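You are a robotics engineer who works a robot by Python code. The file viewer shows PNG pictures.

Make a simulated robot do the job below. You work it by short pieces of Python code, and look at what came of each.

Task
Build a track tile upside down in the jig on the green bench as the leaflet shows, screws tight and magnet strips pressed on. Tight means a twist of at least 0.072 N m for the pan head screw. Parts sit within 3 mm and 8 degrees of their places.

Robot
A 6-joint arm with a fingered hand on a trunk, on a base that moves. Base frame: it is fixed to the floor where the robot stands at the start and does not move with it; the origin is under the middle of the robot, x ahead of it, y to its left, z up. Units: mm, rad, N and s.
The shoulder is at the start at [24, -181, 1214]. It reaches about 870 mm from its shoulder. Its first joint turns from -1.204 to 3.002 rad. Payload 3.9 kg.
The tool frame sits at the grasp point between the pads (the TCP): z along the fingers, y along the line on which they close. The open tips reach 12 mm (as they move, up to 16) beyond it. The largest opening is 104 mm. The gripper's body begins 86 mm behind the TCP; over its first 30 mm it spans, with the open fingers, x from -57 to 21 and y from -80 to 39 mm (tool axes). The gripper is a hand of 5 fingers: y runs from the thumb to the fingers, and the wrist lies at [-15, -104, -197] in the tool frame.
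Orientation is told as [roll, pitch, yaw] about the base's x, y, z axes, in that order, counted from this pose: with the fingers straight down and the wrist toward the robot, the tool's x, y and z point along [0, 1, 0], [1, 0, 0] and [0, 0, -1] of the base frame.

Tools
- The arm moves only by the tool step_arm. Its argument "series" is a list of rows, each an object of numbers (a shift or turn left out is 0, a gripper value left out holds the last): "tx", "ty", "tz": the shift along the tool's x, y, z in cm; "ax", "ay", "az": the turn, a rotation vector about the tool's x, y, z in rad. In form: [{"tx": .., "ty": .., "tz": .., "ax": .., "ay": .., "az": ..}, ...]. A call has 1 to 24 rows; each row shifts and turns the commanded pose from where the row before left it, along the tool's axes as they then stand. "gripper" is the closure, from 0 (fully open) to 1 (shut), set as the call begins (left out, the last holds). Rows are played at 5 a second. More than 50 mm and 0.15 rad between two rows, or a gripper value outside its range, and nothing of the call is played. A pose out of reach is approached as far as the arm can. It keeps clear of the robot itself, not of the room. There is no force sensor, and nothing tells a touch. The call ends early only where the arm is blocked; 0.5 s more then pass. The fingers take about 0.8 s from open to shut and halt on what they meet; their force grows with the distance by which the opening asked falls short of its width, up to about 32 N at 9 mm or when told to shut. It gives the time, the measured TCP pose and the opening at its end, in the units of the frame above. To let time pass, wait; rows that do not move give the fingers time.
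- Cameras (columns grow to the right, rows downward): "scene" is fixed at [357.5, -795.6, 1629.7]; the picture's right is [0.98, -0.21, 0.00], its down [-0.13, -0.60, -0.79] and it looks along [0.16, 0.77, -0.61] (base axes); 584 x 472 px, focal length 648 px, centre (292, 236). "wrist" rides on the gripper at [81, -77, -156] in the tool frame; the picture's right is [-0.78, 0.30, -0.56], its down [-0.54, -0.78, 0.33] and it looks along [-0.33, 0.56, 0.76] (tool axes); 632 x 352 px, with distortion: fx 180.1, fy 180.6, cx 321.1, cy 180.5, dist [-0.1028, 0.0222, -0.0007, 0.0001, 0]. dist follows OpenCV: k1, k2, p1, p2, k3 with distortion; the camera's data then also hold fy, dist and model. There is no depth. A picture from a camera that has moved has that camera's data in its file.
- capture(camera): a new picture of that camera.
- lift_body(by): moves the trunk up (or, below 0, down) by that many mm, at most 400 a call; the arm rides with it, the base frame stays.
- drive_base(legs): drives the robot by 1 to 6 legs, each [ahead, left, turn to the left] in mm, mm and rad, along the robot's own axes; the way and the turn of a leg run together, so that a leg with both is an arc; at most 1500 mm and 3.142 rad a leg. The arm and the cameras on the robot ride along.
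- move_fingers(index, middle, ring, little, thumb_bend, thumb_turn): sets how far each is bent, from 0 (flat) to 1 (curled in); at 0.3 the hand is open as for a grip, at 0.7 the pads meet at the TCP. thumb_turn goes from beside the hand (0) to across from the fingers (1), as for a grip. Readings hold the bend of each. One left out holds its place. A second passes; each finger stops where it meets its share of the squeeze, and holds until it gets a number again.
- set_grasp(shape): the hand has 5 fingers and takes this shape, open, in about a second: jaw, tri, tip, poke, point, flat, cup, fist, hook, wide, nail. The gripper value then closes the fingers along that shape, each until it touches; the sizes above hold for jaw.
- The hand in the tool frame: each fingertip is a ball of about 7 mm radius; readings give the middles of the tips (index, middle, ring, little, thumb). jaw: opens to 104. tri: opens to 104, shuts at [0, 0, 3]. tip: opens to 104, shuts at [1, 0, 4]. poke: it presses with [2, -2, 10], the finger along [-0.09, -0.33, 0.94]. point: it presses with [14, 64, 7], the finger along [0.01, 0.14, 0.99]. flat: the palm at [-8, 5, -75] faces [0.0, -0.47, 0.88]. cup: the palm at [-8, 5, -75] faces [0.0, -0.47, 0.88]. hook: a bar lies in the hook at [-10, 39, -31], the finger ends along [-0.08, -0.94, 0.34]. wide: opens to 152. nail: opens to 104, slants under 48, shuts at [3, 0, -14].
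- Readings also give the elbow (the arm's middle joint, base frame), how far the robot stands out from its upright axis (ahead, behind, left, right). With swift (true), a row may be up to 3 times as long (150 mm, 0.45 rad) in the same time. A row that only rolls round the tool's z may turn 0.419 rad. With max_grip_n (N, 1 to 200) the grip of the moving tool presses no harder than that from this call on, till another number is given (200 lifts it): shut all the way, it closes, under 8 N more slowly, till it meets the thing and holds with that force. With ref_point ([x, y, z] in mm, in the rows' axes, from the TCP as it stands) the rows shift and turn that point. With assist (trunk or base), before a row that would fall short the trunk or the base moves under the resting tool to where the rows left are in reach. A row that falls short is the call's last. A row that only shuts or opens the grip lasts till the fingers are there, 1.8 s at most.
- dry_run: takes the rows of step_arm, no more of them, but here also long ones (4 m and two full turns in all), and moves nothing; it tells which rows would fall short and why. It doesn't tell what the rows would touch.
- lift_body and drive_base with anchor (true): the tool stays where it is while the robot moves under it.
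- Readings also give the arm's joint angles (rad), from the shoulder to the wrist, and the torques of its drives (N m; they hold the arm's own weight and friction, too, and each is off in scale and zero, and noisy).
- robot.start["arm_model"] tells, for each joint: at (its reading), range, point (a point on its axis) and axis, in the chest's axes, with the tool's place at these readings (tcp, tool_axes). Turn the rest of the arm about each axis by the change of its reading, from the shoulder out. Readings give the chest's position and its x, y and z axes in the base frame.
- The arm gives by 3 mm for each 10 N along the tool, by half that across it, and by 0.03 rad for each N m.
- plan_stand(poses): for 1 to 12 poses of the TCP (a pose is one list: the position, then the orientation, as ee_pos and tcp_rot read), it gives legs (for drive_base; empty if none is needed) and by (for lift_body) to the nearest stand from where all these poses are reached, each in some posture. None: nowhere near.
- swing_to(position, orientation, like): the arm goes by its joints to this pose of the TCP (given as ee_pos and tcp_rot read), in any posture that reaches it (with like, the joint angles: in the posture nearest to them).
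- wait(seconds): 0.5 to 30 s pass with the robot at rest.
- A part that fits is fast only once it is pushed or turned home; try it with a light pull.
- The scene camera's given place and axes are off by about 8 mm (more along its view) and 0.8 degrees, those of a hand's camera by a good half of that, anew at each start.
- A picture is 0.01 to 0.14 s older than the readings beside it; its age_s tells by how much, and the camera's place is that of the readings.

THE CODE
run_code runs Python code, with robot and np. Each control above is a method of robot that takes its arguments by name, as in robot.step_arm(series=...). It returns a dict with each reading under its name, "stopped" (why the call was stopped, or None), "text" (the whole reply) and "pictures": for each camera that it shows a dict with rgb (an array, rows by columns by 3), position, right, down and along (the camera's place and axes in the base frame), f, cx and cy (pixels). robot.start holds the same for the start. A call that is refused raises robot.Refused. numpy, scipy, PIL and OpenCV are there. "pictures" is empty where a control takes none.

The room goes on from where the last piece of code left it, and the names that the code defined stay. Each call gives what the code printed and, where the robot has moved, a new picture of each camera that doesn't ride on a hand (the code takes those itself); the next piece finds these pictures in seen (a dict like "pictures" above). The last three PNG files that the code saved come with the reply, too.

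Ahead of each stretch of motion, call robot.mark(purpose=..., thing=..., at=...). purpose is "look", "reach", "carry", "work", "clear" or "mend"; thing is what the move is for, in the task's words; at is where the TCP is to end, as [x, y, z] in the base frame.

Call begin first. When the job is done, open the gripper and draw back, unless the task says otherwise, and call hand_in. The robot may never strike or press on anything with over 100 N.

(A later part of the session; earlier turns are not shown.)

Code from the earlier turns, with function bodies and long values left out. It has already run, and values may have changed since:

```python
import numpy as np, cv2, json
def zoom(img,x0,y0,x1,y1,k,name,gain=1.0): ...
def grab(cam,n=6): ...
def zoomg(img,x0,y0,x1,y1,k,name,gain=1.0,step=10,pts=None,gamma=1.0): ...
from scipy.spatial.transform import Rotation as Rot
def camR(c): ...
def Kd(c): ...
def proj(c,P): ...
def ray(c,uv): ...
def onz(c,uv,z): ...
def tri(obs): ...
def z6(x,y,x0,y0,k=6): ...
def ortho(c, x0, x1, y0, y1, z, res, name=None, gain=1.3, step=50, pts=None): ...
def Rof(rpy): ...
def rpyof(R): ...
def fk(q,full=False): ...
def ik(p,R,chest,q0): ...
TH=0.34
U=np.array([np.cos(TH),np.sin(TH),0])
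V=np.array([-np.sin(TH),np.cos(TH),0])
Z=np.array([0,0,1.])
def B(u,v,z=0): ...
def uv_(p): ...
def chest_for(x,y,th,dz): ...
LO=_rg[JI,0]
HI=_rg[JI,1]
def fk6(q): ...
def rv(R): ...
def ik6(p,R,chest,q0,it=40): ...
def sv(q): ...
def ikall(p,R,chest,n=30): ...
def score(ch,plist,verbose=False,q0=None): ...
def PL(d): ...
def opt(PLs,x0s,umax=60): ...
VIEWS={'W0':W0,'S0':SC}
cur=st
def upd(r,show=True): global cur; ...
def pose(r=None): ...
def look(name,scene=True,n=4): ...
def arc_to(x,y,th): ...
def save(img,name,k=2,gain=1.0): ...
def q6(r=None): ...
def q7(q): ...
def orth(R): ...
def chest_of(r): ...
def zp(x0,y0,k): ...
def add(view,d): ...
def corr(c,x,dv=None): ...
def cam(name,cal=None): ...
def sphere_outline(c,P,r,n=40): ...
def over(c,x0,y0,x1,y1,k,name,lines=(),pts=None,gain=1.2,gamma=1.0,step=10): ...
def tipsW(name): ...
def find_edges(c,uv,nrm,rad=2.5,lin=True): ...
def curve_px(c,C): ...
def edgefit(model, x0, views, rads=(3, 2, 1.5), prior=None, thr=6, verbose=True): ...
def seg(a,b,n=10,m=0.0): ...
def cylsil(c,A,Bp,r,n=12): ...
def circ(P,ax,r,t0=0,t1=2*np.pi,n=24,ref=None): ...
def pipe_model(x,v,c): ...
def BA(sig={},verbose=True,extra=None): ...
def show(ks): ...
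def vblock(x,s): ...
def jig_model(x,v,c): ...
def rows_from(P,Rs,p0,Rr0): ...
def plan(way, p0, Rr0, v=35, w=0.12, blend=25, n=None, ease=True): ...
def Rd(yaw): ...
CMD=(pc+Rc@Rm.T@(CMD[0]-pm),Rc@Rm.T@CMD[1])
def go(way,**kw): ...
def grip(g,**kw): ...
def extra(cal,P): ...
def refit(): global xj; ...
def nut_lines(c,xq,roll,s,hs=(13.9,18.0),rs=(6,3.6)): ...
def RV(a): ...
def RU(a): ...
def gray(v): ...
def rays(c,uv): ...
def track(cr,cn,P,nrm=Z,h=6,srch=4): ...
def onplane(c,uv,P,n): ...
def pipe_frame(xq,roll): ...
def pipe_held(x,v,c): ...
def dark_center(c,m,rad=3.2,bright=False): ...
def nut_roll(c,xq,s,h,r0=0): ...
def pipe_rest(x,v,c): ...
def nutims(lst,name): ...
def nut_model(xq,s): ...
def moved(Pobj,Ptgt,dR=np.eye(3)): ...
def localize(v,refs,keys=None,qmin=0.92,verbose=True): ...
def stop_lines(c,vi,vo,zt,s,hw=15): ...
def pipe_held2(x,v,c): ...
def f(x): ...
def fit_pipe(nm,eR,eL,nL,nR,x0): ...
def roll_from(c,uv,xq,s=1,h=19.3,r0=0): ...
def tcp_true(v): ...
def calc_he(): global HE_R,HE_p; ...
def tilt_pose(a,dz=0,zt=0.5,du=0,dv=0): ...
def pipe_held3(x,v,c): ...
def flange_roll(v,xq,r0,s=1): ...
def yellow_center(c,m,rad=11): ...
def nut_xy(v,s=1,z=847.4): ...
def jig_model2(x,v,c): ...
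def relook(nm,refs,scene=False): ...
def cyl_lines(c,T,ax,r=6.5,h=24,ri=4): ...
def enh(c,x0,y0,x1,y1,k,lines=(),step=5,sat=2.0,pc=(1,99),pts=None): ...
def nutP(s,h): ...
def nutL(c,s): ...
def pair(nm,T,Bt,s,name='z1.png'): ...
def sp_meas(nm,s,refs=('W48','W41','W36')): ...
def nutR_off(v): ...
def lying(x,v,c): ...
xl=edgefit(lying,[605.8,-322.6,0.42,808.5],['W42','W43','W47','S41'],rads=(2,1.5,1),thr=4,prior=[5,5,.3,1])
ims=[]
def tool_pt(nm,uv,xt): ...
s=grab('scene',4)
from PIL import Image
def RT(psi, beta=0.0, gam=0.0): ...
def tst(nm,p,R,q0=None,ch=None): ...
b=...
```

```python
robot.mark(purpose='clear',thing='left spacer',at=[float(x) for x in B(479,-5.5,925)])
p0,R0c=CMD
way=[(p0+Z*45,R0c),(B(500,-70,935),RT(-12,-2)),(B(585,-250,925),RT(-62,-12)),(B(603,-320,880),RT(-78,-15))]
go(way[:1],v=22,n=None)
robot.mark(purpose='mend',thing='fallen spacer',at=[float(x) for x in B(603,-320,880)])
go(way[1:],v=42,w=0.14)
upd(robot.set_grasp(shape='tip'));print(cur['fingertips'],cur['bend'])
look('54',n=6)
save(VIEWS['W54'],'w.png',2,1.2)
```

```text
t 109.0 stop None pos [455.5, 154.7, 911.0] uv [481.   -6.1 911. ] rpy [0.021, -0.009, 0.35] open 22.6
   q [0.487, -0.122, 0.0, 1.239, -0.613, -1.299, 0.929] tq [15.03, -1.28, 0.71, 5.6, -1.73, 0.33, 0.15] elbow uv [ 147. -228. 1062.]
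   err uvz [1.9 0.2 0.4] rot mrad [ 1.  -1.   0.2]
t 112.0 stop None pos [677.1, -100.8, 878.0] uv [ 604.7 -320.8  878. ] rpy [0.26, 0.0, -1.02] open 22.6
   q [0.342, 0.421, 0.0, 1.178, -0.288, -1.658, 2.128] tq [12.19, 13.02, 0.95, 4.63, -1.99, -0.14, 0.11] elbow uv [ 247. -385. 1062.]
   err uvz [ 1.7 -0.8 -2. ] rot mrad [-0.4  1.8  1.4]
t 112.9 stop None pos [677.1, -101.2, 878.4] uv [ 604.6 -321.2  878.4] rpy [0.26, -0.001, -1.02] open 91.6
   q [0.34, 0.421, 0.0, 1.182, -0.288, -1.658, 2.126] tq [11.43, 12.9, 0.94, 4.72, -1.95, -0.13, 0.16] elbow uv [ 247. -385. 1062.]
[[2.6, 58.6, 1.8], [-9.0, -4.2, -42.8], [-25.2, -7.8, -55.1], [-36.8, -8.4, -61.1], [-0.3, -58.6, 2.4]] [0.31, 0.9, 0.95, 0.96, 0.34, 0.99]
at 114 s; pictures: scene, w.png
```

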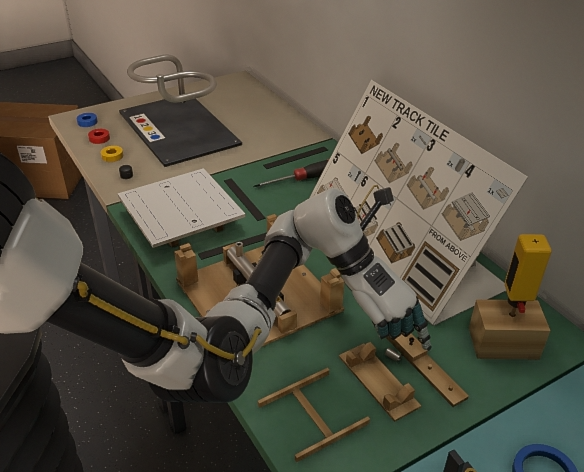

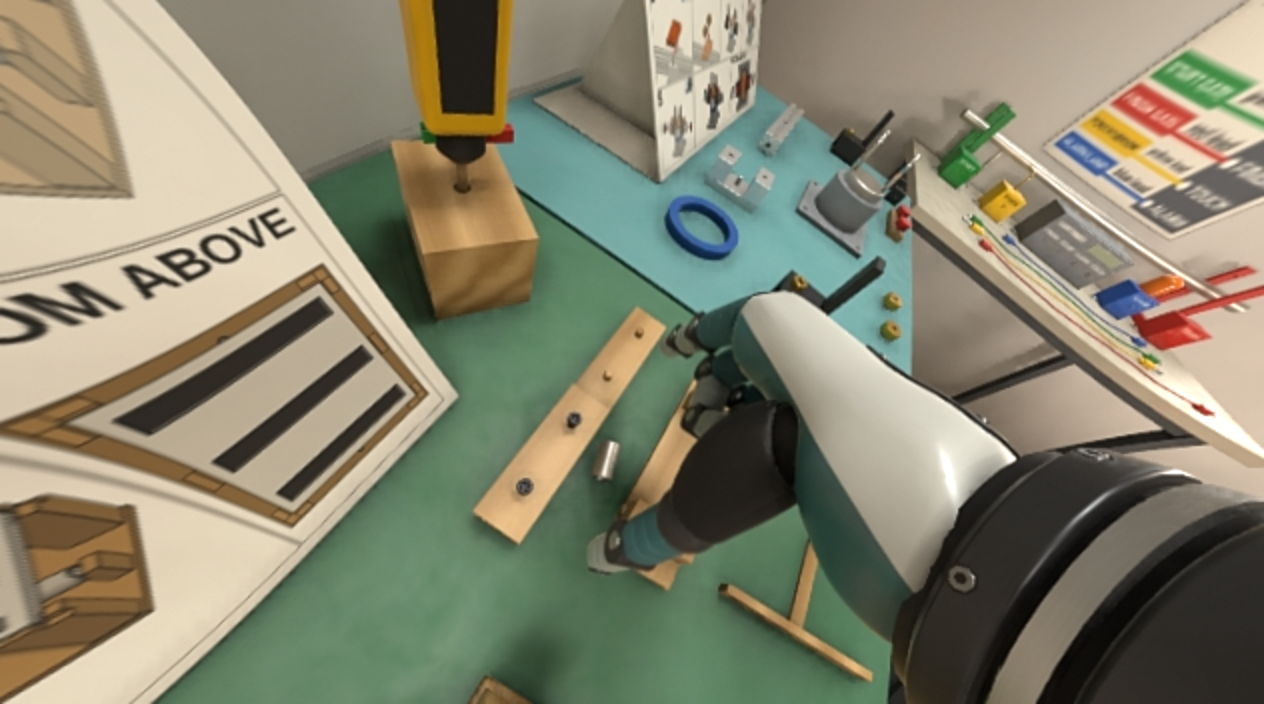

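```python
localize('W54',['W42','W37','W7'])
cw,cs=cam('W54'),cam('S54')
def lyL(x):
    C=B(x[0],x[1],x[3]);a=V*np.cos(x[2])-U*np.sin(x[2]);return C,a
def ly_lines(c,x):
    C,a=lyL(x);return [proj(c,L) for L in cylsil(c,C-a*12.5,C+a*12.5,6.5)+[circ(C+a*12.5,a,6.5),circ(C-a*12.5,a,6.5)]]
x0=[605.5,-322,0.32,808.5]
out=[]
for c in (cw,cs):
    m=proj(c,lyL(x0)[0])[0].round().astype(int)
    out.append(np.concatenate([enh(c,m[0]-18,m[1]-16,m[0]+18,m[1]+16,20,sat=1.5),enh(c,m[0]-18,m[1]-16,m[0]+18,m[1]+16,20,ly_lines(c,x0),sat=1.5)],1))
Image.fromarray(np.concatenate(out,0)).save('z1.png')
print(tcp_true('W54')[0]-CMD[0])
```

```text
loc W54 10 ['blkFL', 'rkFL', 'rkBL'] rms 0.15 dv [ 2.27 -2.02  0.24] [ 2.63  0.38 -1.55]
[ 1.61 -2.82 -0.51]
at 114 s; pictures: z1.png
```

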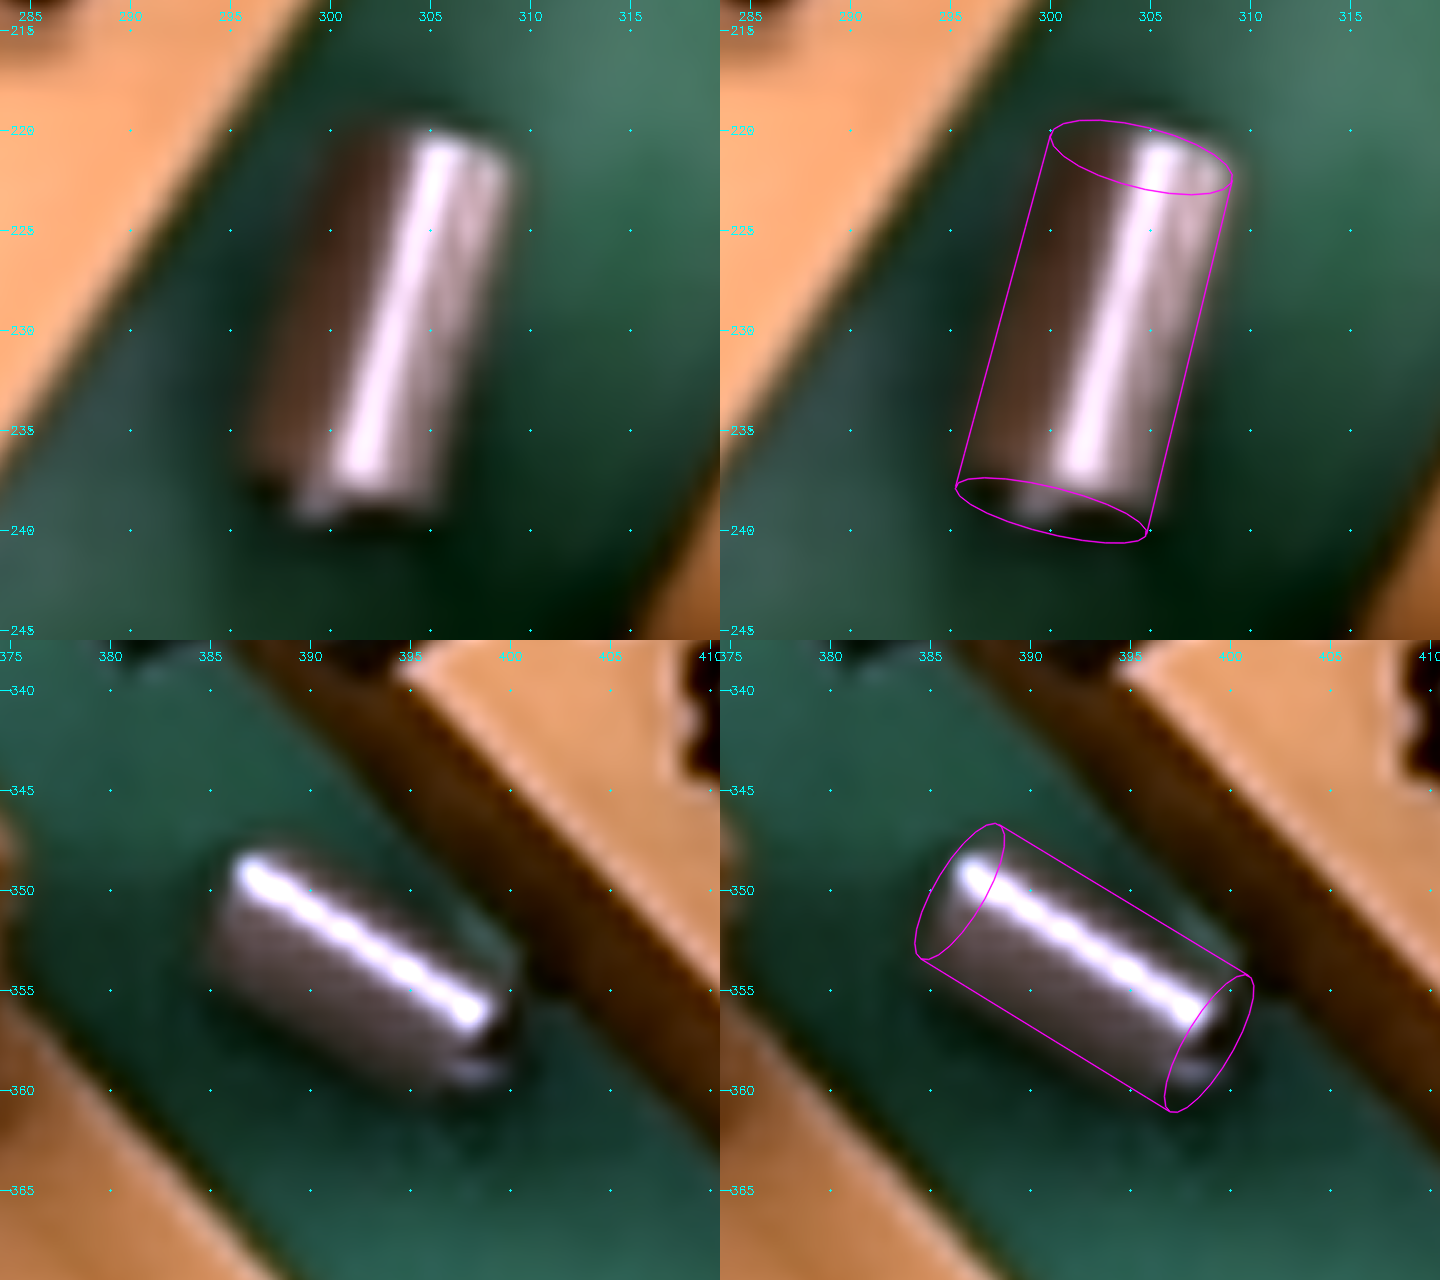

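```python
Rp=RT(-77,-15)
mid=np.array([1.2,0,3.5])
Pg=B(605.5,-322,810.0)-Rp@mid
robot.mark(purpose='mend',thing='fallen spacer',at=[float(x) for x in Pg])
go([(Pg+Z*20,Rp)],v=16,gripper=0.655,max_grip_n=8)
print(cur['fingertips'],cur['bend'])
look('55',n=6);localize('W55',['W54','W42','W37'])
p,R=tcp_true('W55');print('true-cmd',uv_(p-CMD[0]),'true-read',uv_(p-pose()[0]))
cw,cs=cam('W55'),cam('S55')
tp=p+np.array(cur['fingertips'])@R.T
print([uv_(t).round(1) for t in tp[[0,4]]])
out=[]
for c in (cw,cs):
    m=proj(c,lyL(x0)[0]+Z*10)[0].round().astype(int)
    L=ly_lines(c,x0)+[sphere_outline(c,t,7) for t in tp[[0,4]]]
    out.append(np.concatenate([enh(c,m[0]-36,m[1]-32,m[0]+36,m[1]+32,10,sat=1.5,step=10),enh(c,m[0]-36,m[1]-32,m[0]+36,m[1]+32,10,L,sat=1.5,step=10)],1))
Image.fromarray(np.concatenate(out,0)).save('z1.png')
```

```text
t 115.6 stop None pos [676.0, -102.7, 833.0] uv [ 603.1 -322.3  833. ] rpy [0.257, 0.0, -1.001] open 34.7
   q [0.347, 0.387, 0.0, 1.026, -0.318, -1.511, 2.168] tq [11.16, 12.73, 0.82, 4.75, -1.85, -0.19, 0.12] elbow uv [ 239. -374. 1062.]
   err uvz [-0.4  0.2 -0.1] rot mrad [-1.1  4.7  2.9]
[[0.6, 22.0, 4.0], [-9.1, -3.8, -48.8], [-25.2, -7.4, -57.0], [-36.3, -7.6, -63.2], [1.0, -22.9, 2.9]] [0.58, 0.94, 0.96, 0.97, 0.57, 1.0]
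loc W55 8 ['blkFL', 'rkFL', 'rkBL'] rms 0.18 dv [ 1.44 -1.76  0.3 ] [-0.97  0.05 -0.3 ]
true-cmd [-0.64 -2.55 -0.56] true-read [-0.2  -2.76 -0.49]
[array([ 609.3, -346.1,  828.8]), array([ 599.4, -302.3,  830. ])]
at 116 s; pictures: scene, z1.png
```

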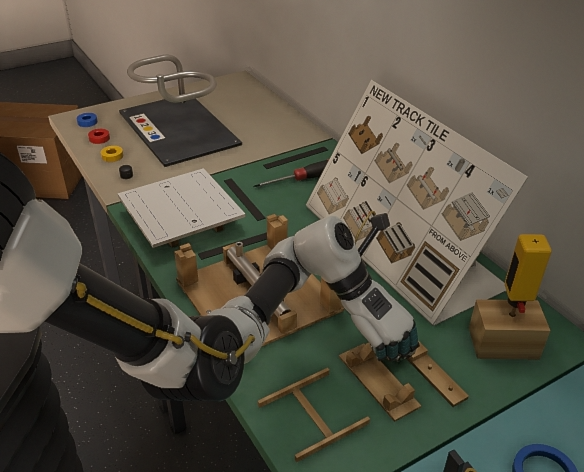

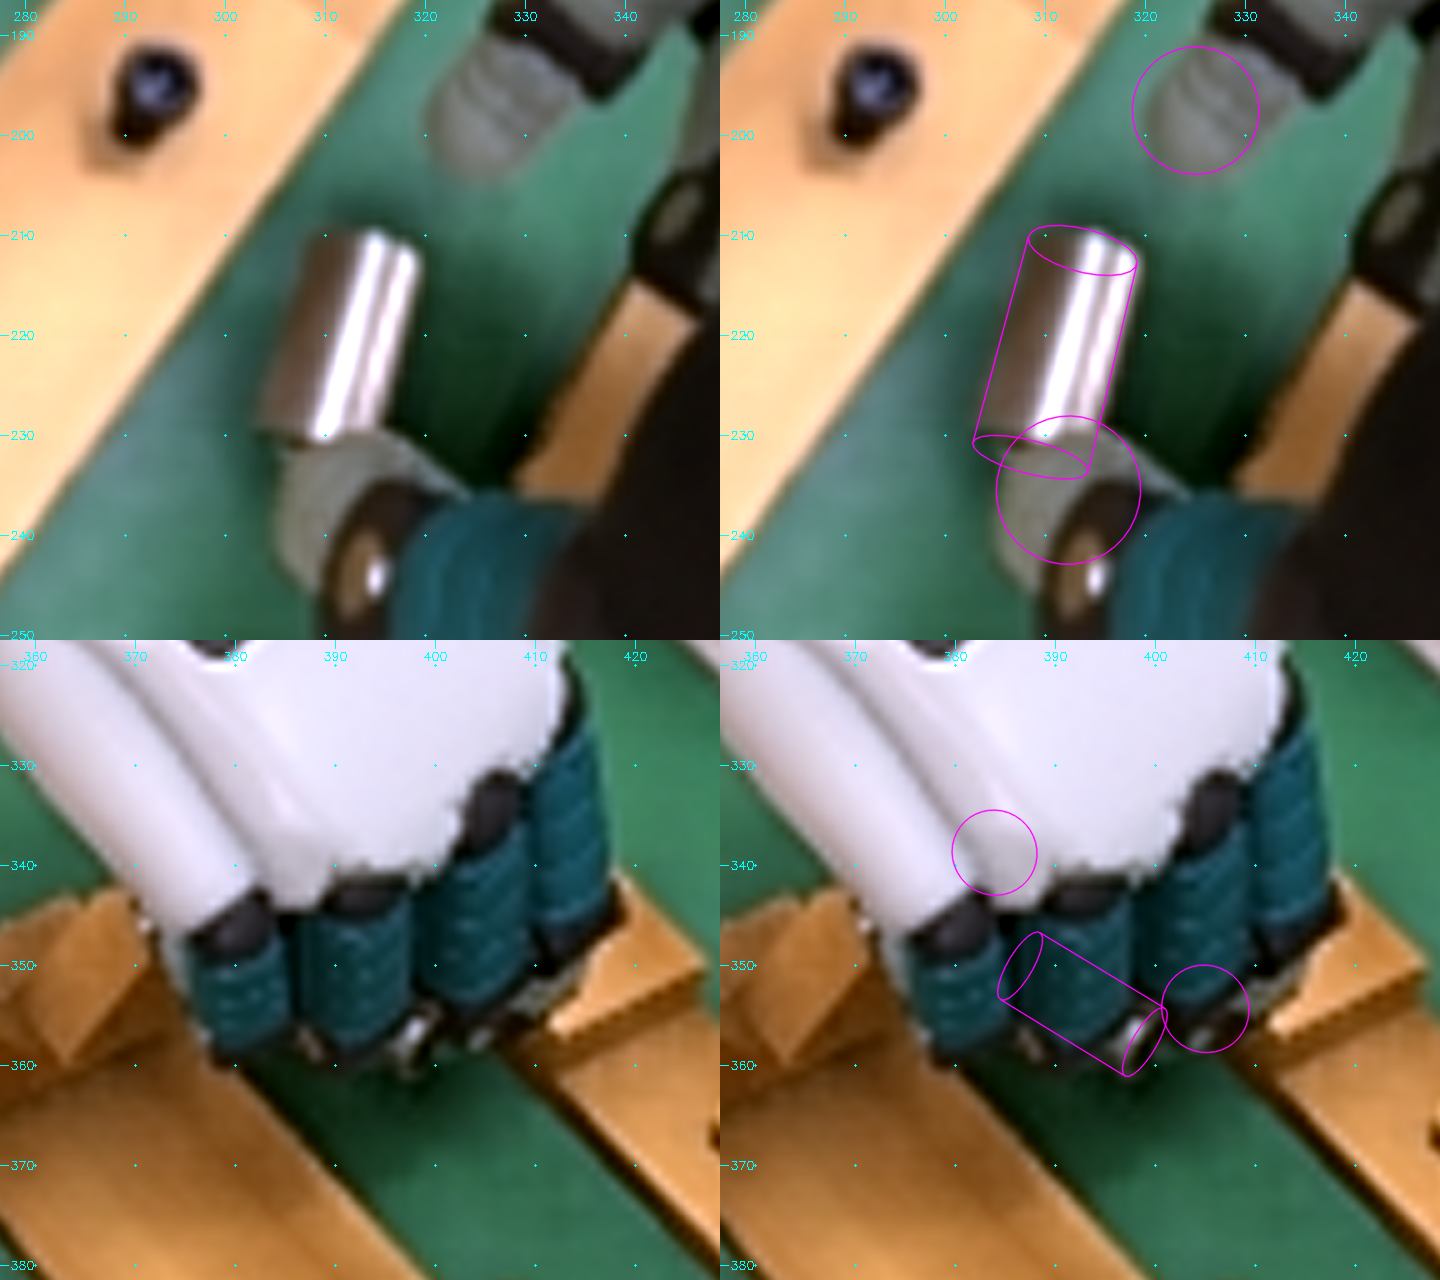

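```python
go([(CMD[0]+B(0.9,1.2,-19.6),CMD[1])],v=8)
grip(0.83,max_grip_n=8,n=3)
look('56',n=4)
go([(CMD[0]+Z*25,CMD[1])],v=9)
print(cur['fingertips'],cur['bend'])
look('57',n=4)
out=[]
for nm in ('56','57'):
    c=cam('W'+nm);m=proj(c,VIEWS['W'+nm]['tcp'][0])[0].round().astype(int)
    out.append(enh(c,m[0]-36,m[1]-32,m[0]+36,m[1]+32,10,sat=1.5,step=10))
Image.fromarray(np.concatenate(out,1)).save('z1.png')
```

```text
t 117.1 stop None pos [678.9, -103.6, 812.8] uv [ 605.5 -324.1  812.8] rpy [0.258, 0.001, -1.003] open 35.7
   q [0.375, 0.372, 0.0, 0.92, -0.339, -1.435, 2.194] tq [10.81, 12.12, 0.74, 4.33, -1.58, -0.29, 0.11] elbow uv [ 243. -365. 1062.]
   err uvz [ 1.1 -2.8 -0.7] rot mrad [0.1 3.9 0.9]
t 118.6 stop None pos [678.5, -103.6, 812.0] uv [ 605.1 -323.9  812. ] rpy [0.257, 0.002, -1.003] open 21.4
   q [0.375, 0.372, 0.0, 0.918, -0.34, -1.435, 2.196] tq [11.96, 11.29, 1.04, 4.55, -1.89, -0.19, 0.15] elbow uv [ 243. -365. 1062.]
   tips [[-0.2, 15.3, 2.9], [-8.6, -4.3, -53.5], [-24.9, -5.2, -62.1], [-37.0, -6.7, -66.8], [-0.3, -17.8, 1.5]] [0.64, 0.98, 0.99, 1.0, 0.61, 1.0]
t 120.1 stop None pos [677.3, -101.4, 837.7] uv [ 604.7 -321.5  837.7] rpy [0.257, 0.002, -1.003] open 21.5
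   q [0.356, 0.389, 0.0, 1.03, -0.319, -1.522, 2.161] tq [11.38, 12.93, 1.1, 4.92, -1.86, -0.27, 0.11] elbow uv [ 243. -373. 1064.]
   err uvz [ 0.3 -0.2 -0.8] rot mrad [0.9 5.1 0.9]
[[-0.2, 15.3, 2.9], [-8.6, -4.3, -53.5], [-24.9, -5.2, -62.1], [-37.0, -6.7, -66.8], [-0.3, -17.8, 1.5]] [0.64, 0.98, 1.0, 1.0, 0.61, 1.0]
at 120 s; pictures: scene, z1.png
```

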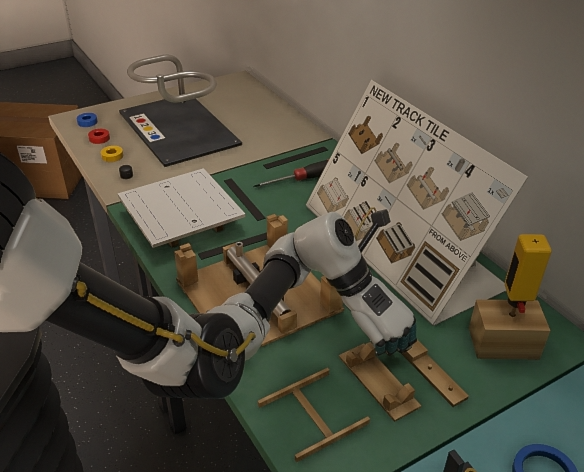

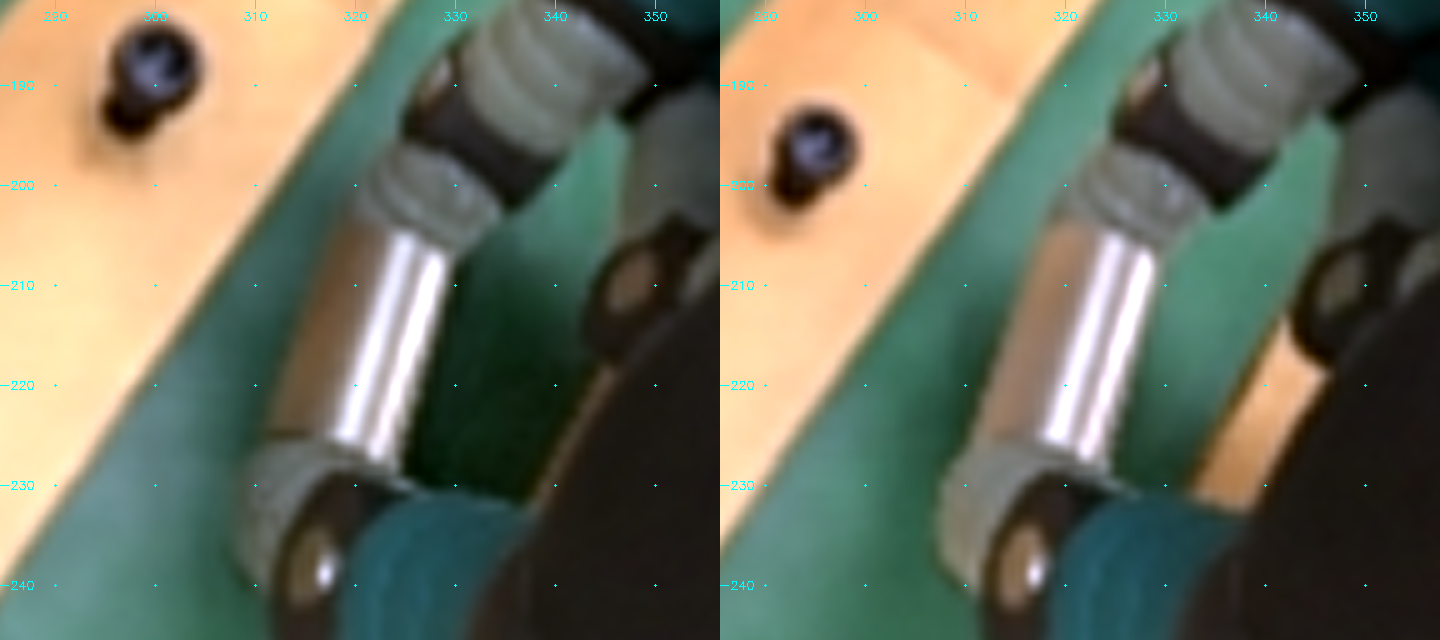

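```python
Rl=RT(-8,0,-1.5)
midh=np.array([-0.25,-1.2,2.2])
Pl=B(537,-248,809.6)-Rl@midh
robot.mark(purpose='mend',thing='fallen spacer',at=[float(x) for x in Pl])
go([(B(596,-308,858),RT(-68,-12)),(Pl+B(6,-6,38),RT(-16,-2,-1)),(Pl+Z*6,Rl)],v=28,w=0.14,blend=20)
go([(Pl,Rl)],v=5)
look('58',n=4);localize('W58',['W42','W37','W48'])
p,R=tcp_true('W58');print('true-cmd',uv_(p-CMD[0]),[uv_(p+R@np.array(t)).round(1) for t in np.array(cur['fingertips'])[[0,4]]])
save(VIEWS['W58'],'w.png',2,1.2)
```

```text
t 123.4 stop None pos [589.1, -54.3, 818.4] uv [ 537.3 -247.6  818.4] rpy [0.003, 0.025, 0.202] open 21.6
   q [0.084, 0.351, 0.0, 1.433, -0.187, -1.183, 1.072] tq [9.47, 9.81, 0.74, 5.05, -1.88, 0.21, 0.13] elbow uv [ 180. -425. 1028.]
   err uvz [-1.   0.3  0.6] rot mrad [ 2.8 -1.6  1.5]
t 124.4 stop None pos [590.5, -54.4, 812.2] uv [ 538.6 -248.2  812.2] rpy [0.004, 0.028, 0.203] open 21.7
   q [0.084, 0.349, 0.0, 1.415, -0.19, -1.166, 1.077] tq [9.12, 11.1, 0.85, 4.86, -1.57, 0.37, 0.18] elbow uv [ 179. -423. 1030.]
   err uvz [ 0.3 -0.3  0.4] rot mrad [4.2 1.3 2.5]
loc W58 10 ['rkBL'] rms 0.05 dv [-0.02 -0.14 -0.03] [ 0.35 -0.17 -0.2 ]
true-cmd [-0.4  -0.83  0.86] [array([ 552.3, -250.6,  808.6]), array([ 520.6, -245.7,  811.3])]
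at 124 s; pictures: scene, w.png
```

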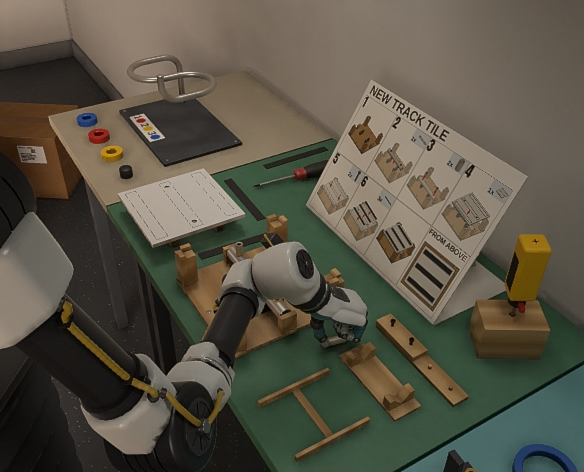

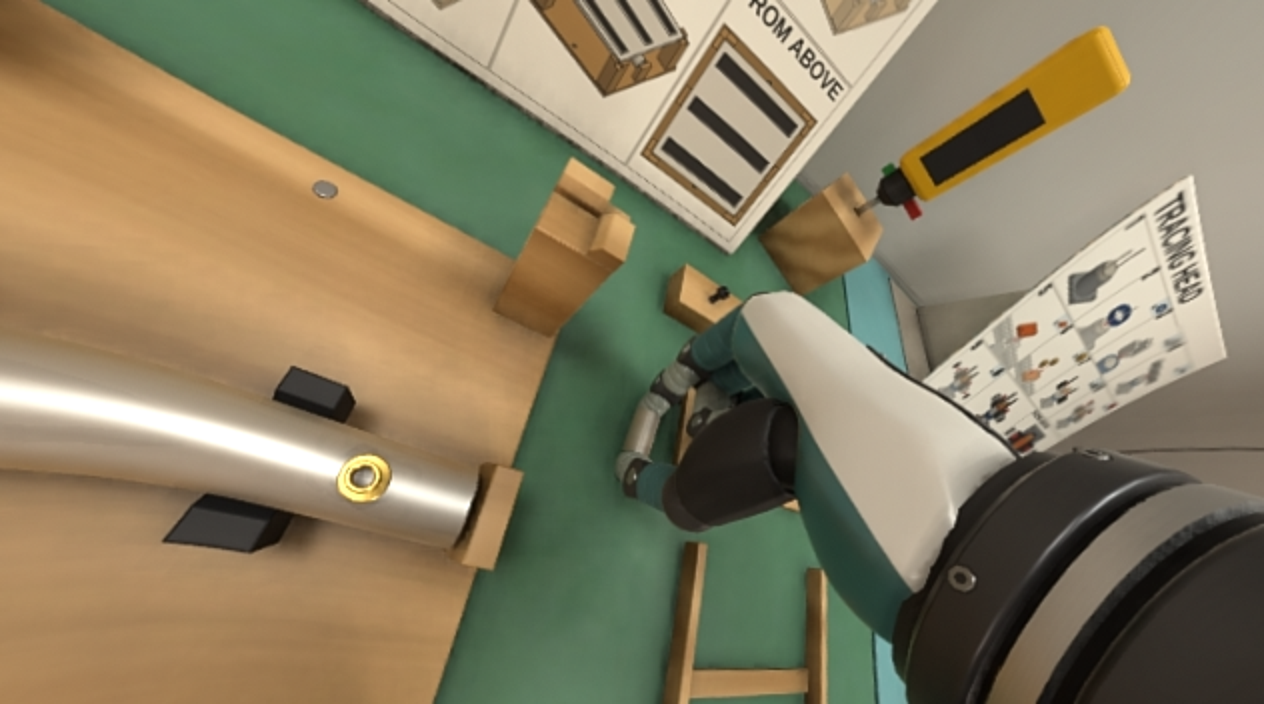

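```python
Pi=CMD[0]+CMD[1]@np.array([-0.2,15.3,2.9])
dR=RT(-8,0,2.2)@CMD[1].T
go([moved(Pi,Pi+Z*0.2,dR)],n=1)
grip(0.68,n=3)
robot.mark(purpose='mend',thing='fallen spacer',at=[float(x) for x in B(520,-246,842)])
pA=CMD[0]
go([(pA+Z*24,CMD[1]),(B(528,-250,858),RT(25,15)),(B(516,-247,846),RT(80,48))],v=22,w=0.14,blend=12,dry=True)
```

```text
t 125.1 stop None pos [590.8, -54.1, 812.2] uv [ 538.9 -248.   812.2] rpy [0.001, -0.039, 0.202] open 20.6
   q [0.063, 0.326, 0.0, 1.412, -0.281, -1.119, 1.117] tq [7.61, 9.75, 0.91, 4.44, -1.18, 0.03, 0.11] elbow uv [ 168. -423. 1024.]
   err uvz [ 0.8 -0.1  1.2] rot mrad [ 0.9 -0.7  1.7]
t 126.7 stop None pos [590.1, -55.3, 813.1] uv [ 537.9 -248.9  813.1] rpy [0.003, -0.039, 0.201] open 37.9
   q [0.061, 0.33, 0.0, 1.417, -0.278, -1.122, 1.117] tq [6.77, 7.67, 0.98, 3.86, -1.18, 0.01, 0.12] elbow uv [ 172. -425. 1029.]
   tips [[1.5, 24.3, 4.6], [-9.4, -4.2, -47.0], [-25.1, -6.8, -56.3], [-35.9, -7.4, -62.1], [-0.8, -27.4, 3.3]] [0.57, 0.93, 0.95, 0.96, 0.54, 1.0]
[ 538. -248.  821.] [ 0.06  0.34  1.43 -0.26 -1.14  1.11] e0.0 sv97 elbow [ 173. -426. 1028.]
[ 537. -248.  836.] [ 0.05  0.35  1.49 -0.24 -1.18  1.05] e0.0 sv98 elbow [ 175. -431. 1029.]
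[ 535. -248.  841.] [ 0.04  0.36  1.52 -0.22 -1.17  0.92] e0.0 sv98 elbow [ 174. -436. 1029.]
[ 533. -249.  846.] [ 0.03  0.37  1.56 -0.19 -1.16  0.79] e0.0 sv97 elbow [ 174. -441. 1030.]
[ 531. -249.  851.] [ 0.02  0.38  1.59 -0.16 -1.15  0.66] e0.0 sv97 elbow [ 174. -446. 1031.]
[ 529. -250.  856.] [ 0.01  0.4   1.62 -0.13 -1.15  0.52] e0.0 sv96 elbow [ 175. -451. 1032.]
[ 527. -250.  857.] [-0.02  0.4   1.64 -0.13 -1.11  0.41] e0.0 sv95 elbow [ 171. -456. 1032.]
[ 526. -249.  856.] [-0.05  0.39  1.65 -0.16 -1.04  0.32] e0.0 sv92 elbow [ 162. -463. 1030.]
[ 524. -249.  854.] [-0.09  0.38  1.66 -0.18 -0.96  0.23] e0.0 sv87 elbow [ 154. -470. 1029.]
[ 523. -249.  853.] [-0.12  0.38  1.67 -0.2  -0.87  0.14] e0.0 sv82 elbow [ 147. -478. 1029.]
[ 522. -248.  852.] [-0.15  0.39  1.67 -0.21 -0.79  0.04] e0.0 sv76 elbow [ 140. -486. 1030.]
[ 520. -248.  850.] [-0.19  0.39  1.67 -0.21 -0.7  -0.05] e0.0 sv69 elbow [ 135. -495. 1031.]
[ 519. -248.  849.] [-0.22  0.4   1.67 -0.21 -0.62 -0.16] e0.0 sv62 elbow [ 131. -504. 1033.]
[ 517. -247.  847.] [-0.25  0.41  1.67 -0.18 -0.54 -0.27] e0.0 sv56 elbow [ 129. -512. 1036.]
[ 516. -247.  846.] [-0.26  0.42  1.67 -0.16 -0.48 -0.37] e0.0 sv52 elbow [ 128. -518. 1038.]
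[ 516. -247.  846.] [-0.27  0.43  1.67 -0.14 -0.46 -0.41] e0.0 sv51 elbow [ 127. -520. 1039.]
16 every row is in reach
fingertips at the last pose, as now bent (base frame): [[568.0, -37.0, 842.0], [542.0, -69.0, 884.0], [546.0, -72.0, 902.0], [549.0, -72.0, 914.0], [576.0, -88.0, 844.0]]
at 127 s; pictures: scene
```

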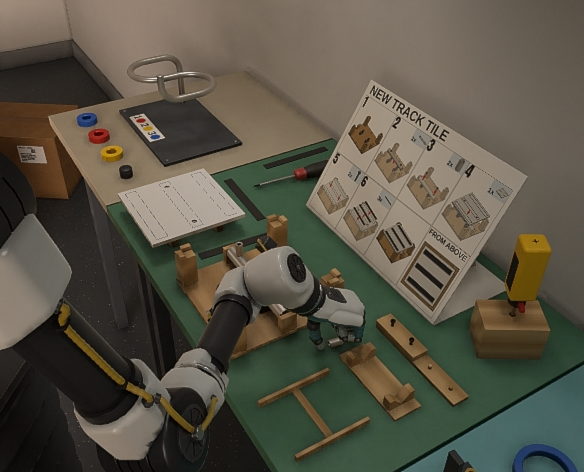

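```python
go([(pA+Z*24,CMD[1]),(B(528,-250,856),RT(25,15)),(B(520,-247,838),RT(81,49))],v=22,w=0.145,blend=12)
look('59',n=6);localize('W59',['W58','W42','W37','W48'])
cw,cs=cam('W59'),cam('S59')
x0=[537,-248.3,np.radians(-8-90),808.5]
out=[]
for c in (cw,cs):
    m=proj(c,lyL(x0)[0])[0].round().astype(int)
    out.append(np.concatenate([enh(c,m[0]-18,m[1]-16,m[0]+18,m[1]+16,20,sat=1.5),enh(c,m[0]-18,m[1]-16,m[0]+18,m[1]+16,20,ly_lines(c,x0),sat=1.5)],1))
Image.fromarray(np.concatenate(out,0)).save('z1.png')
save(VIEWS['W59'],'w.png',2,1.2)
p,R=tcp_true('W59');print('true-cmd',uv_(p-CMD[0]))
```

```text
t 130.3 stop None pos [573.3, -58.8, 836.5] uv [ 520.9 -246.6  836.5] rpy [-0.859, 0.0, 1.754] open 34.1
   q [-0.262, 0.412, 0.0, 1.628, -0.168, -0.415, -0.422] tq [4.32, 9.8, 0.79, 4.97, -1.4, 0.8, 0.2] elbow uv [ 125. -518. 1038.]
   err uvz [ 0.9  0.4 -1.5] rot mrad [-0.6 -3.7  0.3]
loc W59 1 [] rms 0.03 dv [ 0.04 -0.02  0.12] [ 0.25 -0.07 -0.09]
true-cmd [ 0.27  0.87 -0.36]
at 130 s; pictures: scene, z1.png, w.png
```

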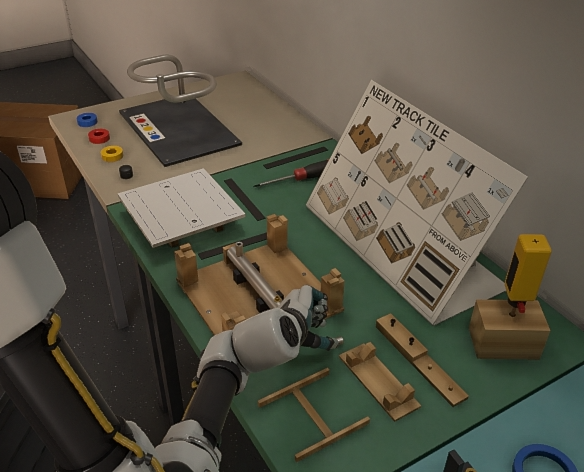

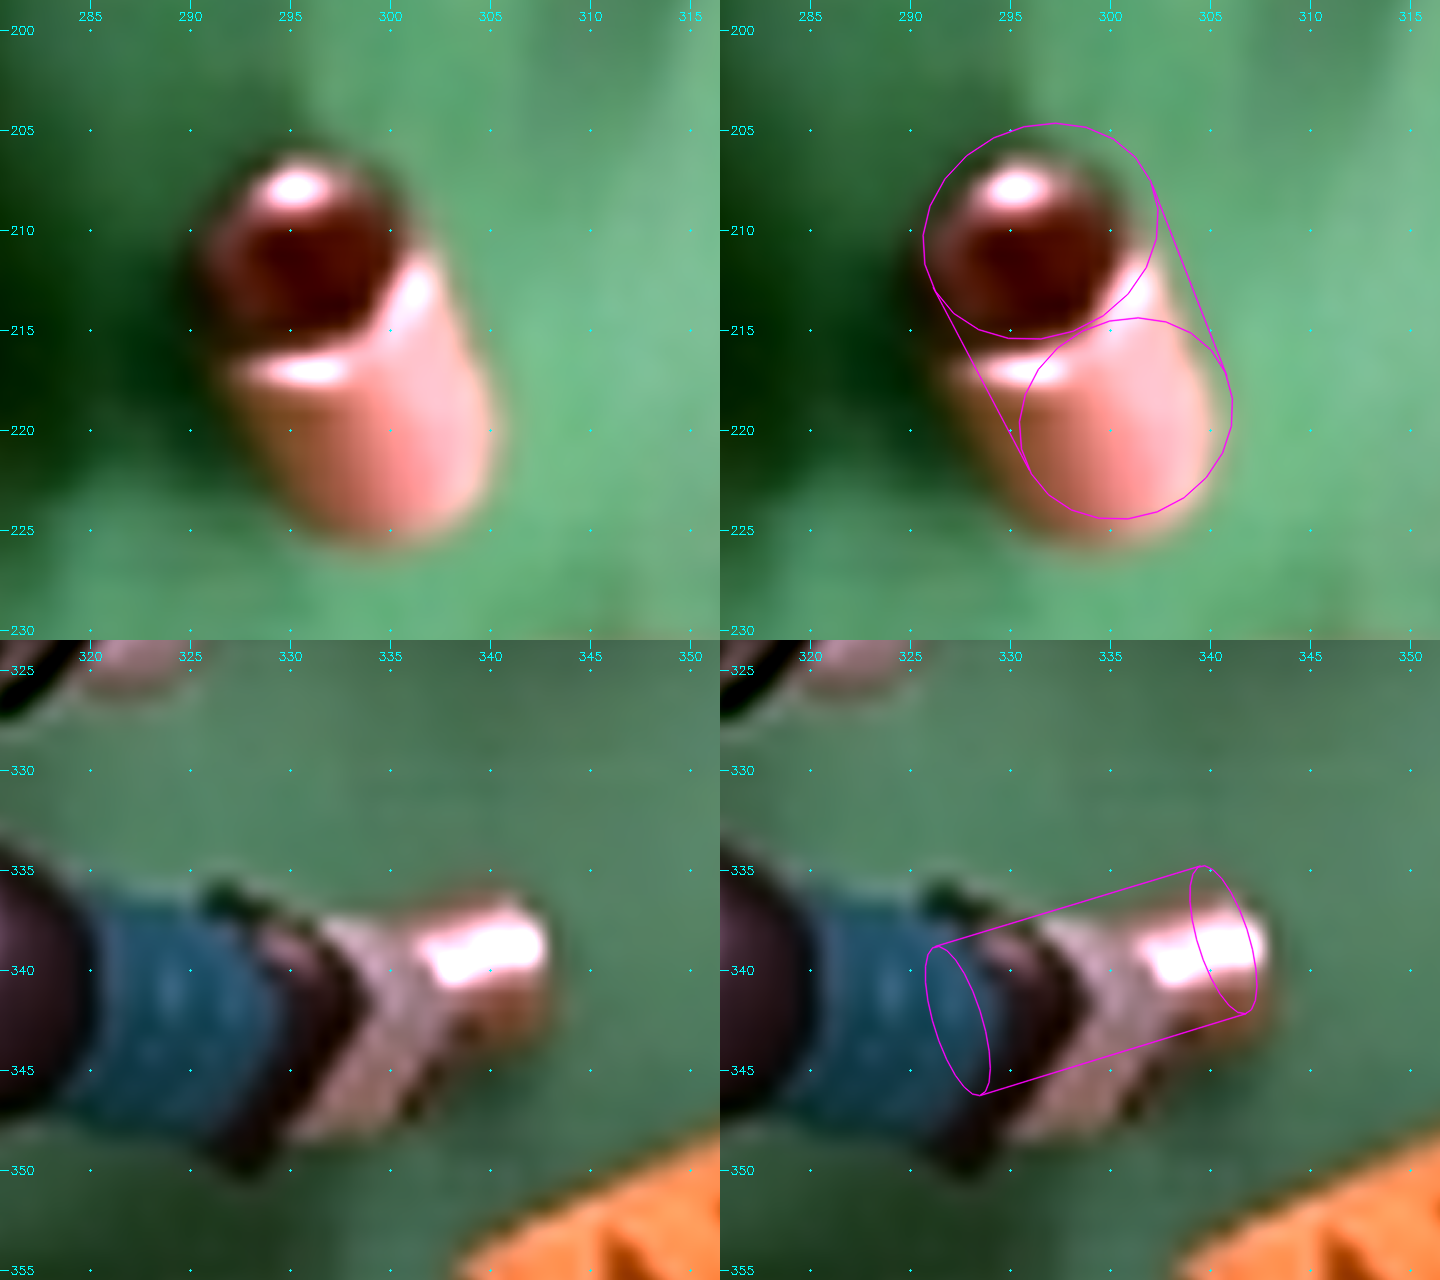

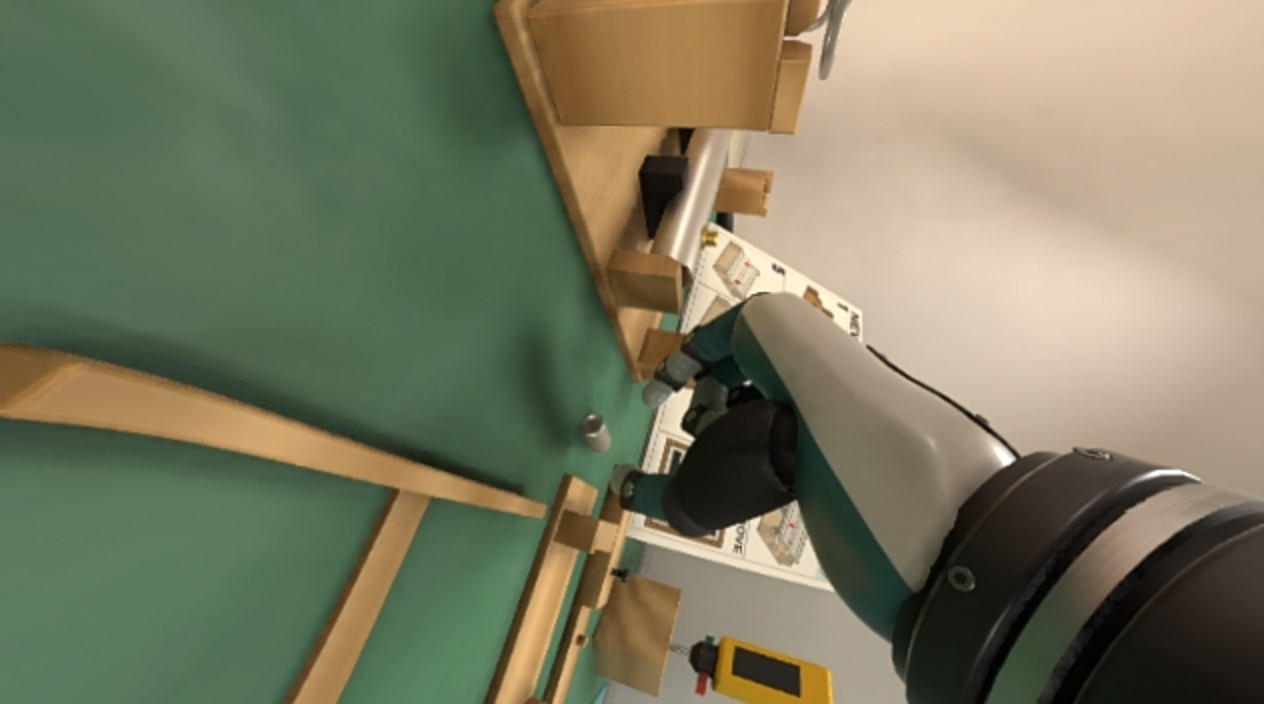

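```python
x0=[537.3,-250.3,np.radians(-8.3-90),808.5]
C,a=lyL(x0);print(uv_(a))
Rc=RT(81.7,50)
midc=np.array([0,-0.8,3.0])
Pc=B(537.3,-250.3,809.5)-a*6.0-Rc@midc
robot.mark(purpose='mend',thing='fallen spacer',at=[float(x) for x in Pc])
go([(Pc+Z*12-a*2,Rc),(Pc+Z*1.5,Rc)],v=9,blend=5,gripper=0.77)
print(cur['fingertips'])
look('60',n=6);cw,cs=cam('W60'),cam('S60');p,R=tcp_true('W60')
tp=p+np.array(cur['fingertips'])@R.T;print([uv_(t).round(1) for t in tp[[0,4]]],uv_(C-a*6))
out=[]
for c in (cw,cs):
    m=proj(c,C)[0].round().astype(int)
    L=ly_lines(c,x0)+[sphere_outline(c,t,7) for t in tp[[0,4]]]
    out.append(np.concatenate([enh(c,m[0]-30,m[1]-28,m[0]+30,m[1]+28,12,sat=1.5,step=10),enh(c,m[0]-30,m[1]-28,m[0]+30,m[1]+28,12,L,sat=1.5,step=10)],1))
Image.fromarray(np.concatenate(out,0)).save('z1.png')
```

```text
[ 0.99 -0.14  0.  ]
t 131.6 stop None pos [581.5, -56.9, 812.4] uv [ 529.2 -247.6  812.4] rpy [-0.87, 0.002, 1.767] open 23.9
   q [-0.223, 0.391, 0.0, 1.504, -0.188, -0.316, -0.436] tq [5.42, 10.69, 0.95, 5.11, -1.06, 0.73, 0.14] elbow uv [ 130. -504. 1035.]
   err uvz [ 0.   0.7 -0.5] rot mrad [-1.6  2.9  1.1]
[[-0.1, 19.2, 3.9], [-9.4, -4.2, -47.0], [-25.3, -7.0, -55.4], [-37.4, -8.9, -61.9], [-0.1, -20.0, 3.4]]
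[array([ 534.9, -229.2,  812.1]), array([ 528.8, -268. ,  812.6])] [ 531.36 -249.43  808.5 ]
at 132 s; pictures: scene, z1.png
```

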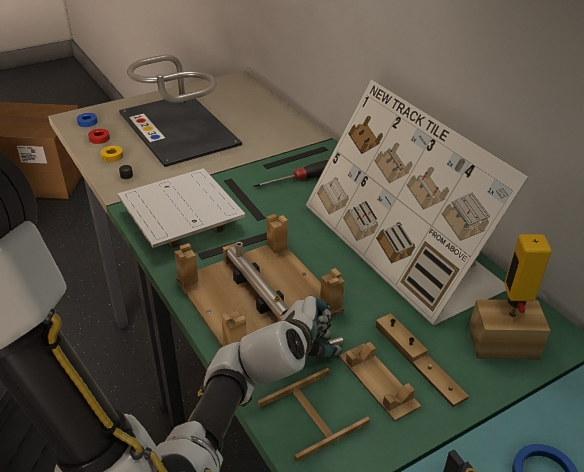

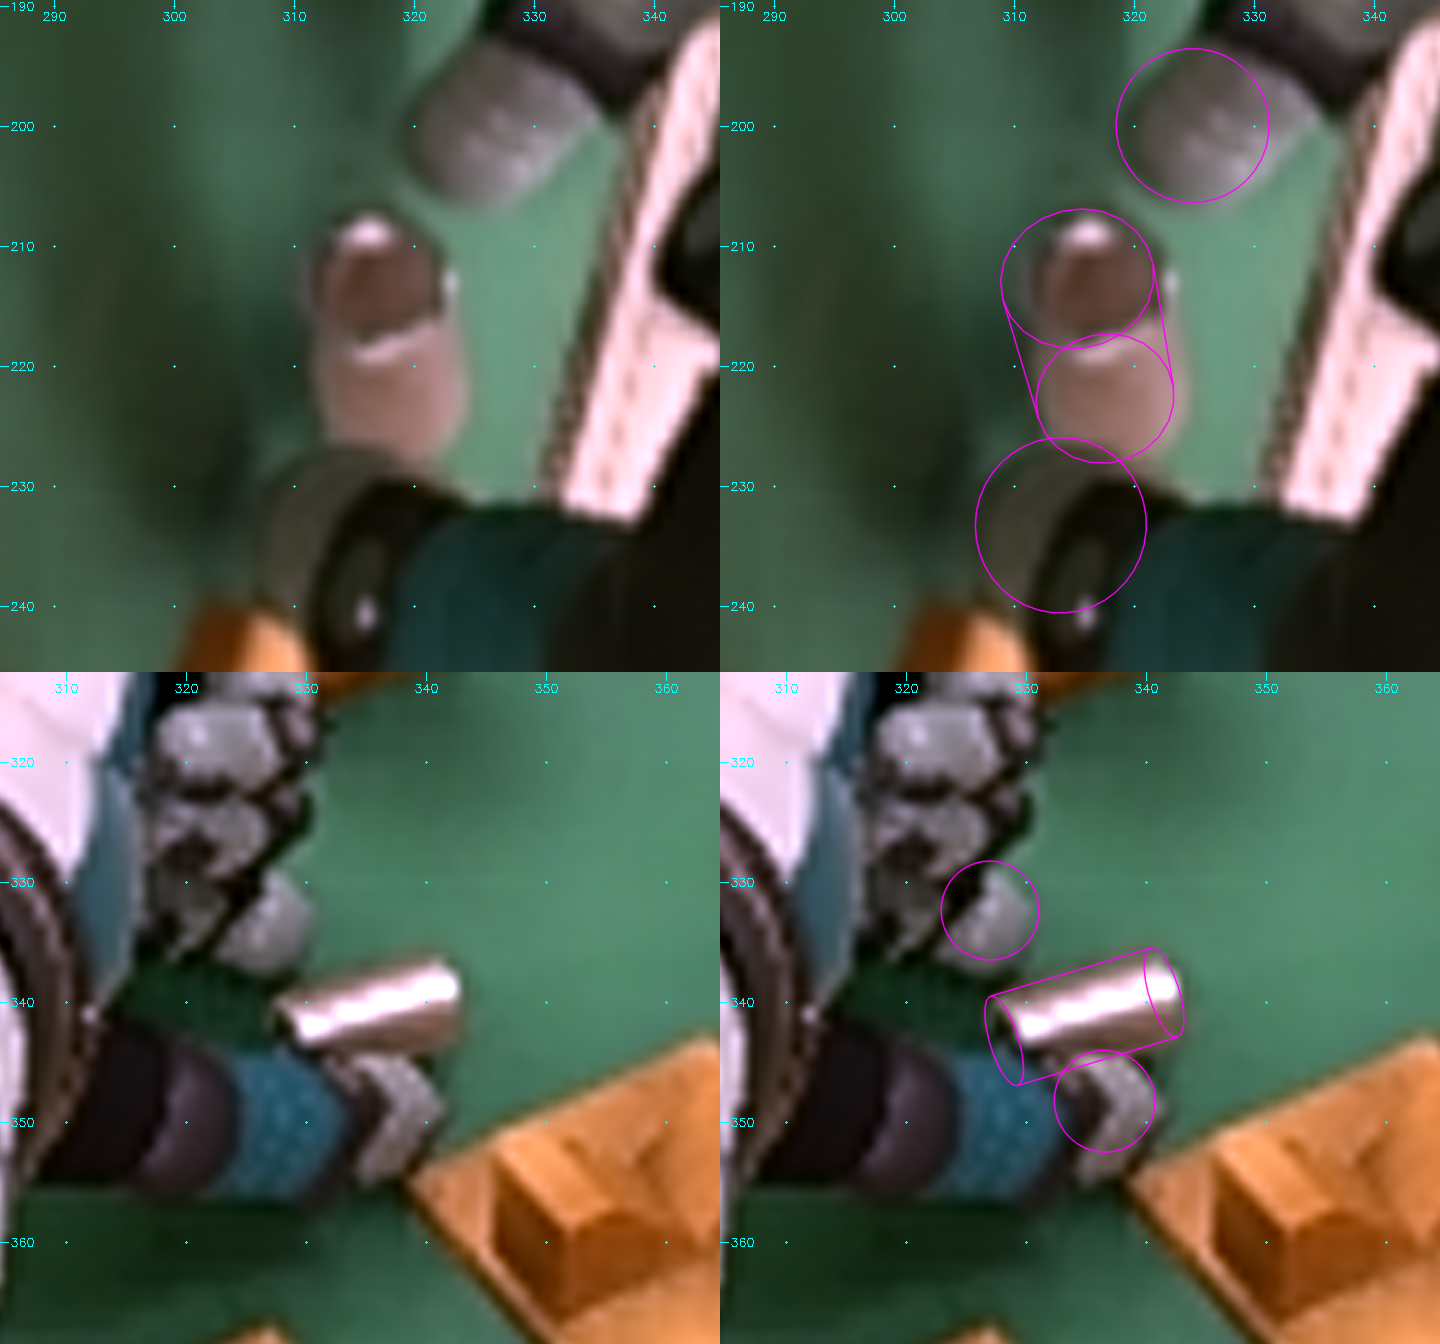

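```python
go([(CMD[0]+B(-0.2,-0.6,-1.9),CMD[1])],n=1)
grip(0.915,max_grip_n=8,n=3)
look('61',n=4)
go([(CMD[0]+Z*16,CMD[1])],v=6)
print(cur['fingertips'],cur['bend'])
look('62',n=6)
out=[]
for nm in ('61','62'):
    row=[]
    for k in 'WS':
        c=cam(k+nm);m=proj(c,VIEWS['W'+nm]['tcp'][0])[0].round().astype(int)
        row.append(enh(c,m[0]-30,m[1]-28,m[0]+30,m[1]+28,12,sat=1.5,step=10))
    out.append(np.concatenate(row,0))
Image.fromarray(np.concatenate(out,1)).save('z1.png')
```

```text
t 132.3 stop None pos [580.2, -59.3, 811.0] uv [ 527.2 -249.4  811. ] rpy [-0.87, 0.002, 1.767] open 23.7
   q [-0.227, 0.391, 0.0, 1.501, -0.194, -0.311, -0.431] tq [4.54, 10.27, 0.85, 5.19, -1.13, 0.55, 0.21] elbow uv [ 128. -504. 1032.]
   err uvz [-1.8 -0.5 -0. ] rot mrad [-1.6  2.9  1.1]
t 134.4 stop None pos [580.3, -59.5, 811.2] uv [ 527.2 -249.6  811.2] rpy [-0.87, 0.002, 1.767] open 12.0
   q [-0.227, 0.393, 0.0, 1.503, -0.194, -0.312, -0.431] tq [4.36, 10.11, 0.73, 4.54, -0.87, 0.45, 0.22] elbow uv [ 128. -504. 1034.]
   tips [[1.1, 10.9, 3.5], [-8.9, -3.7, -57.4], [-24.4, -6.3, -63.4], [-35.6, -6.1, -69.9], [-0.3, -11.1, 1.4]] [0.67, 1.0, 1.0, 1.0, 0.66, 1.0]
t 135.8 stop None pos [581.8, -57.5, 826.8] uv [ 529.3 -248.2  826.8] rpy [-0.87, 0.002, 1.767] open 12.3
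   q [-0.241, 0.414, 0.0, 1.567, -0.159, -0.363, -0.445] tq [4.38, 11.43, 0.82, 5.5, -1.24, 0.68, 0.22] elbow uv [ 133. -511. 1038.]
   err uvz [ 0.3  0.7 -0.2] rot mrad [-1.6  2.9  1.1]
[[1.1, 10.7, 2.7], [-9.2, -2.7, -58.6], [-24.9, -4.5, -65.6], [-36.6, -5.0, -71.9], [0.9, -12.8, 2.3]] [0.68, 1.0, 1.0, 1.0, 0.66, 1.0]
at 136 s; pictures: scene, z1.png
```

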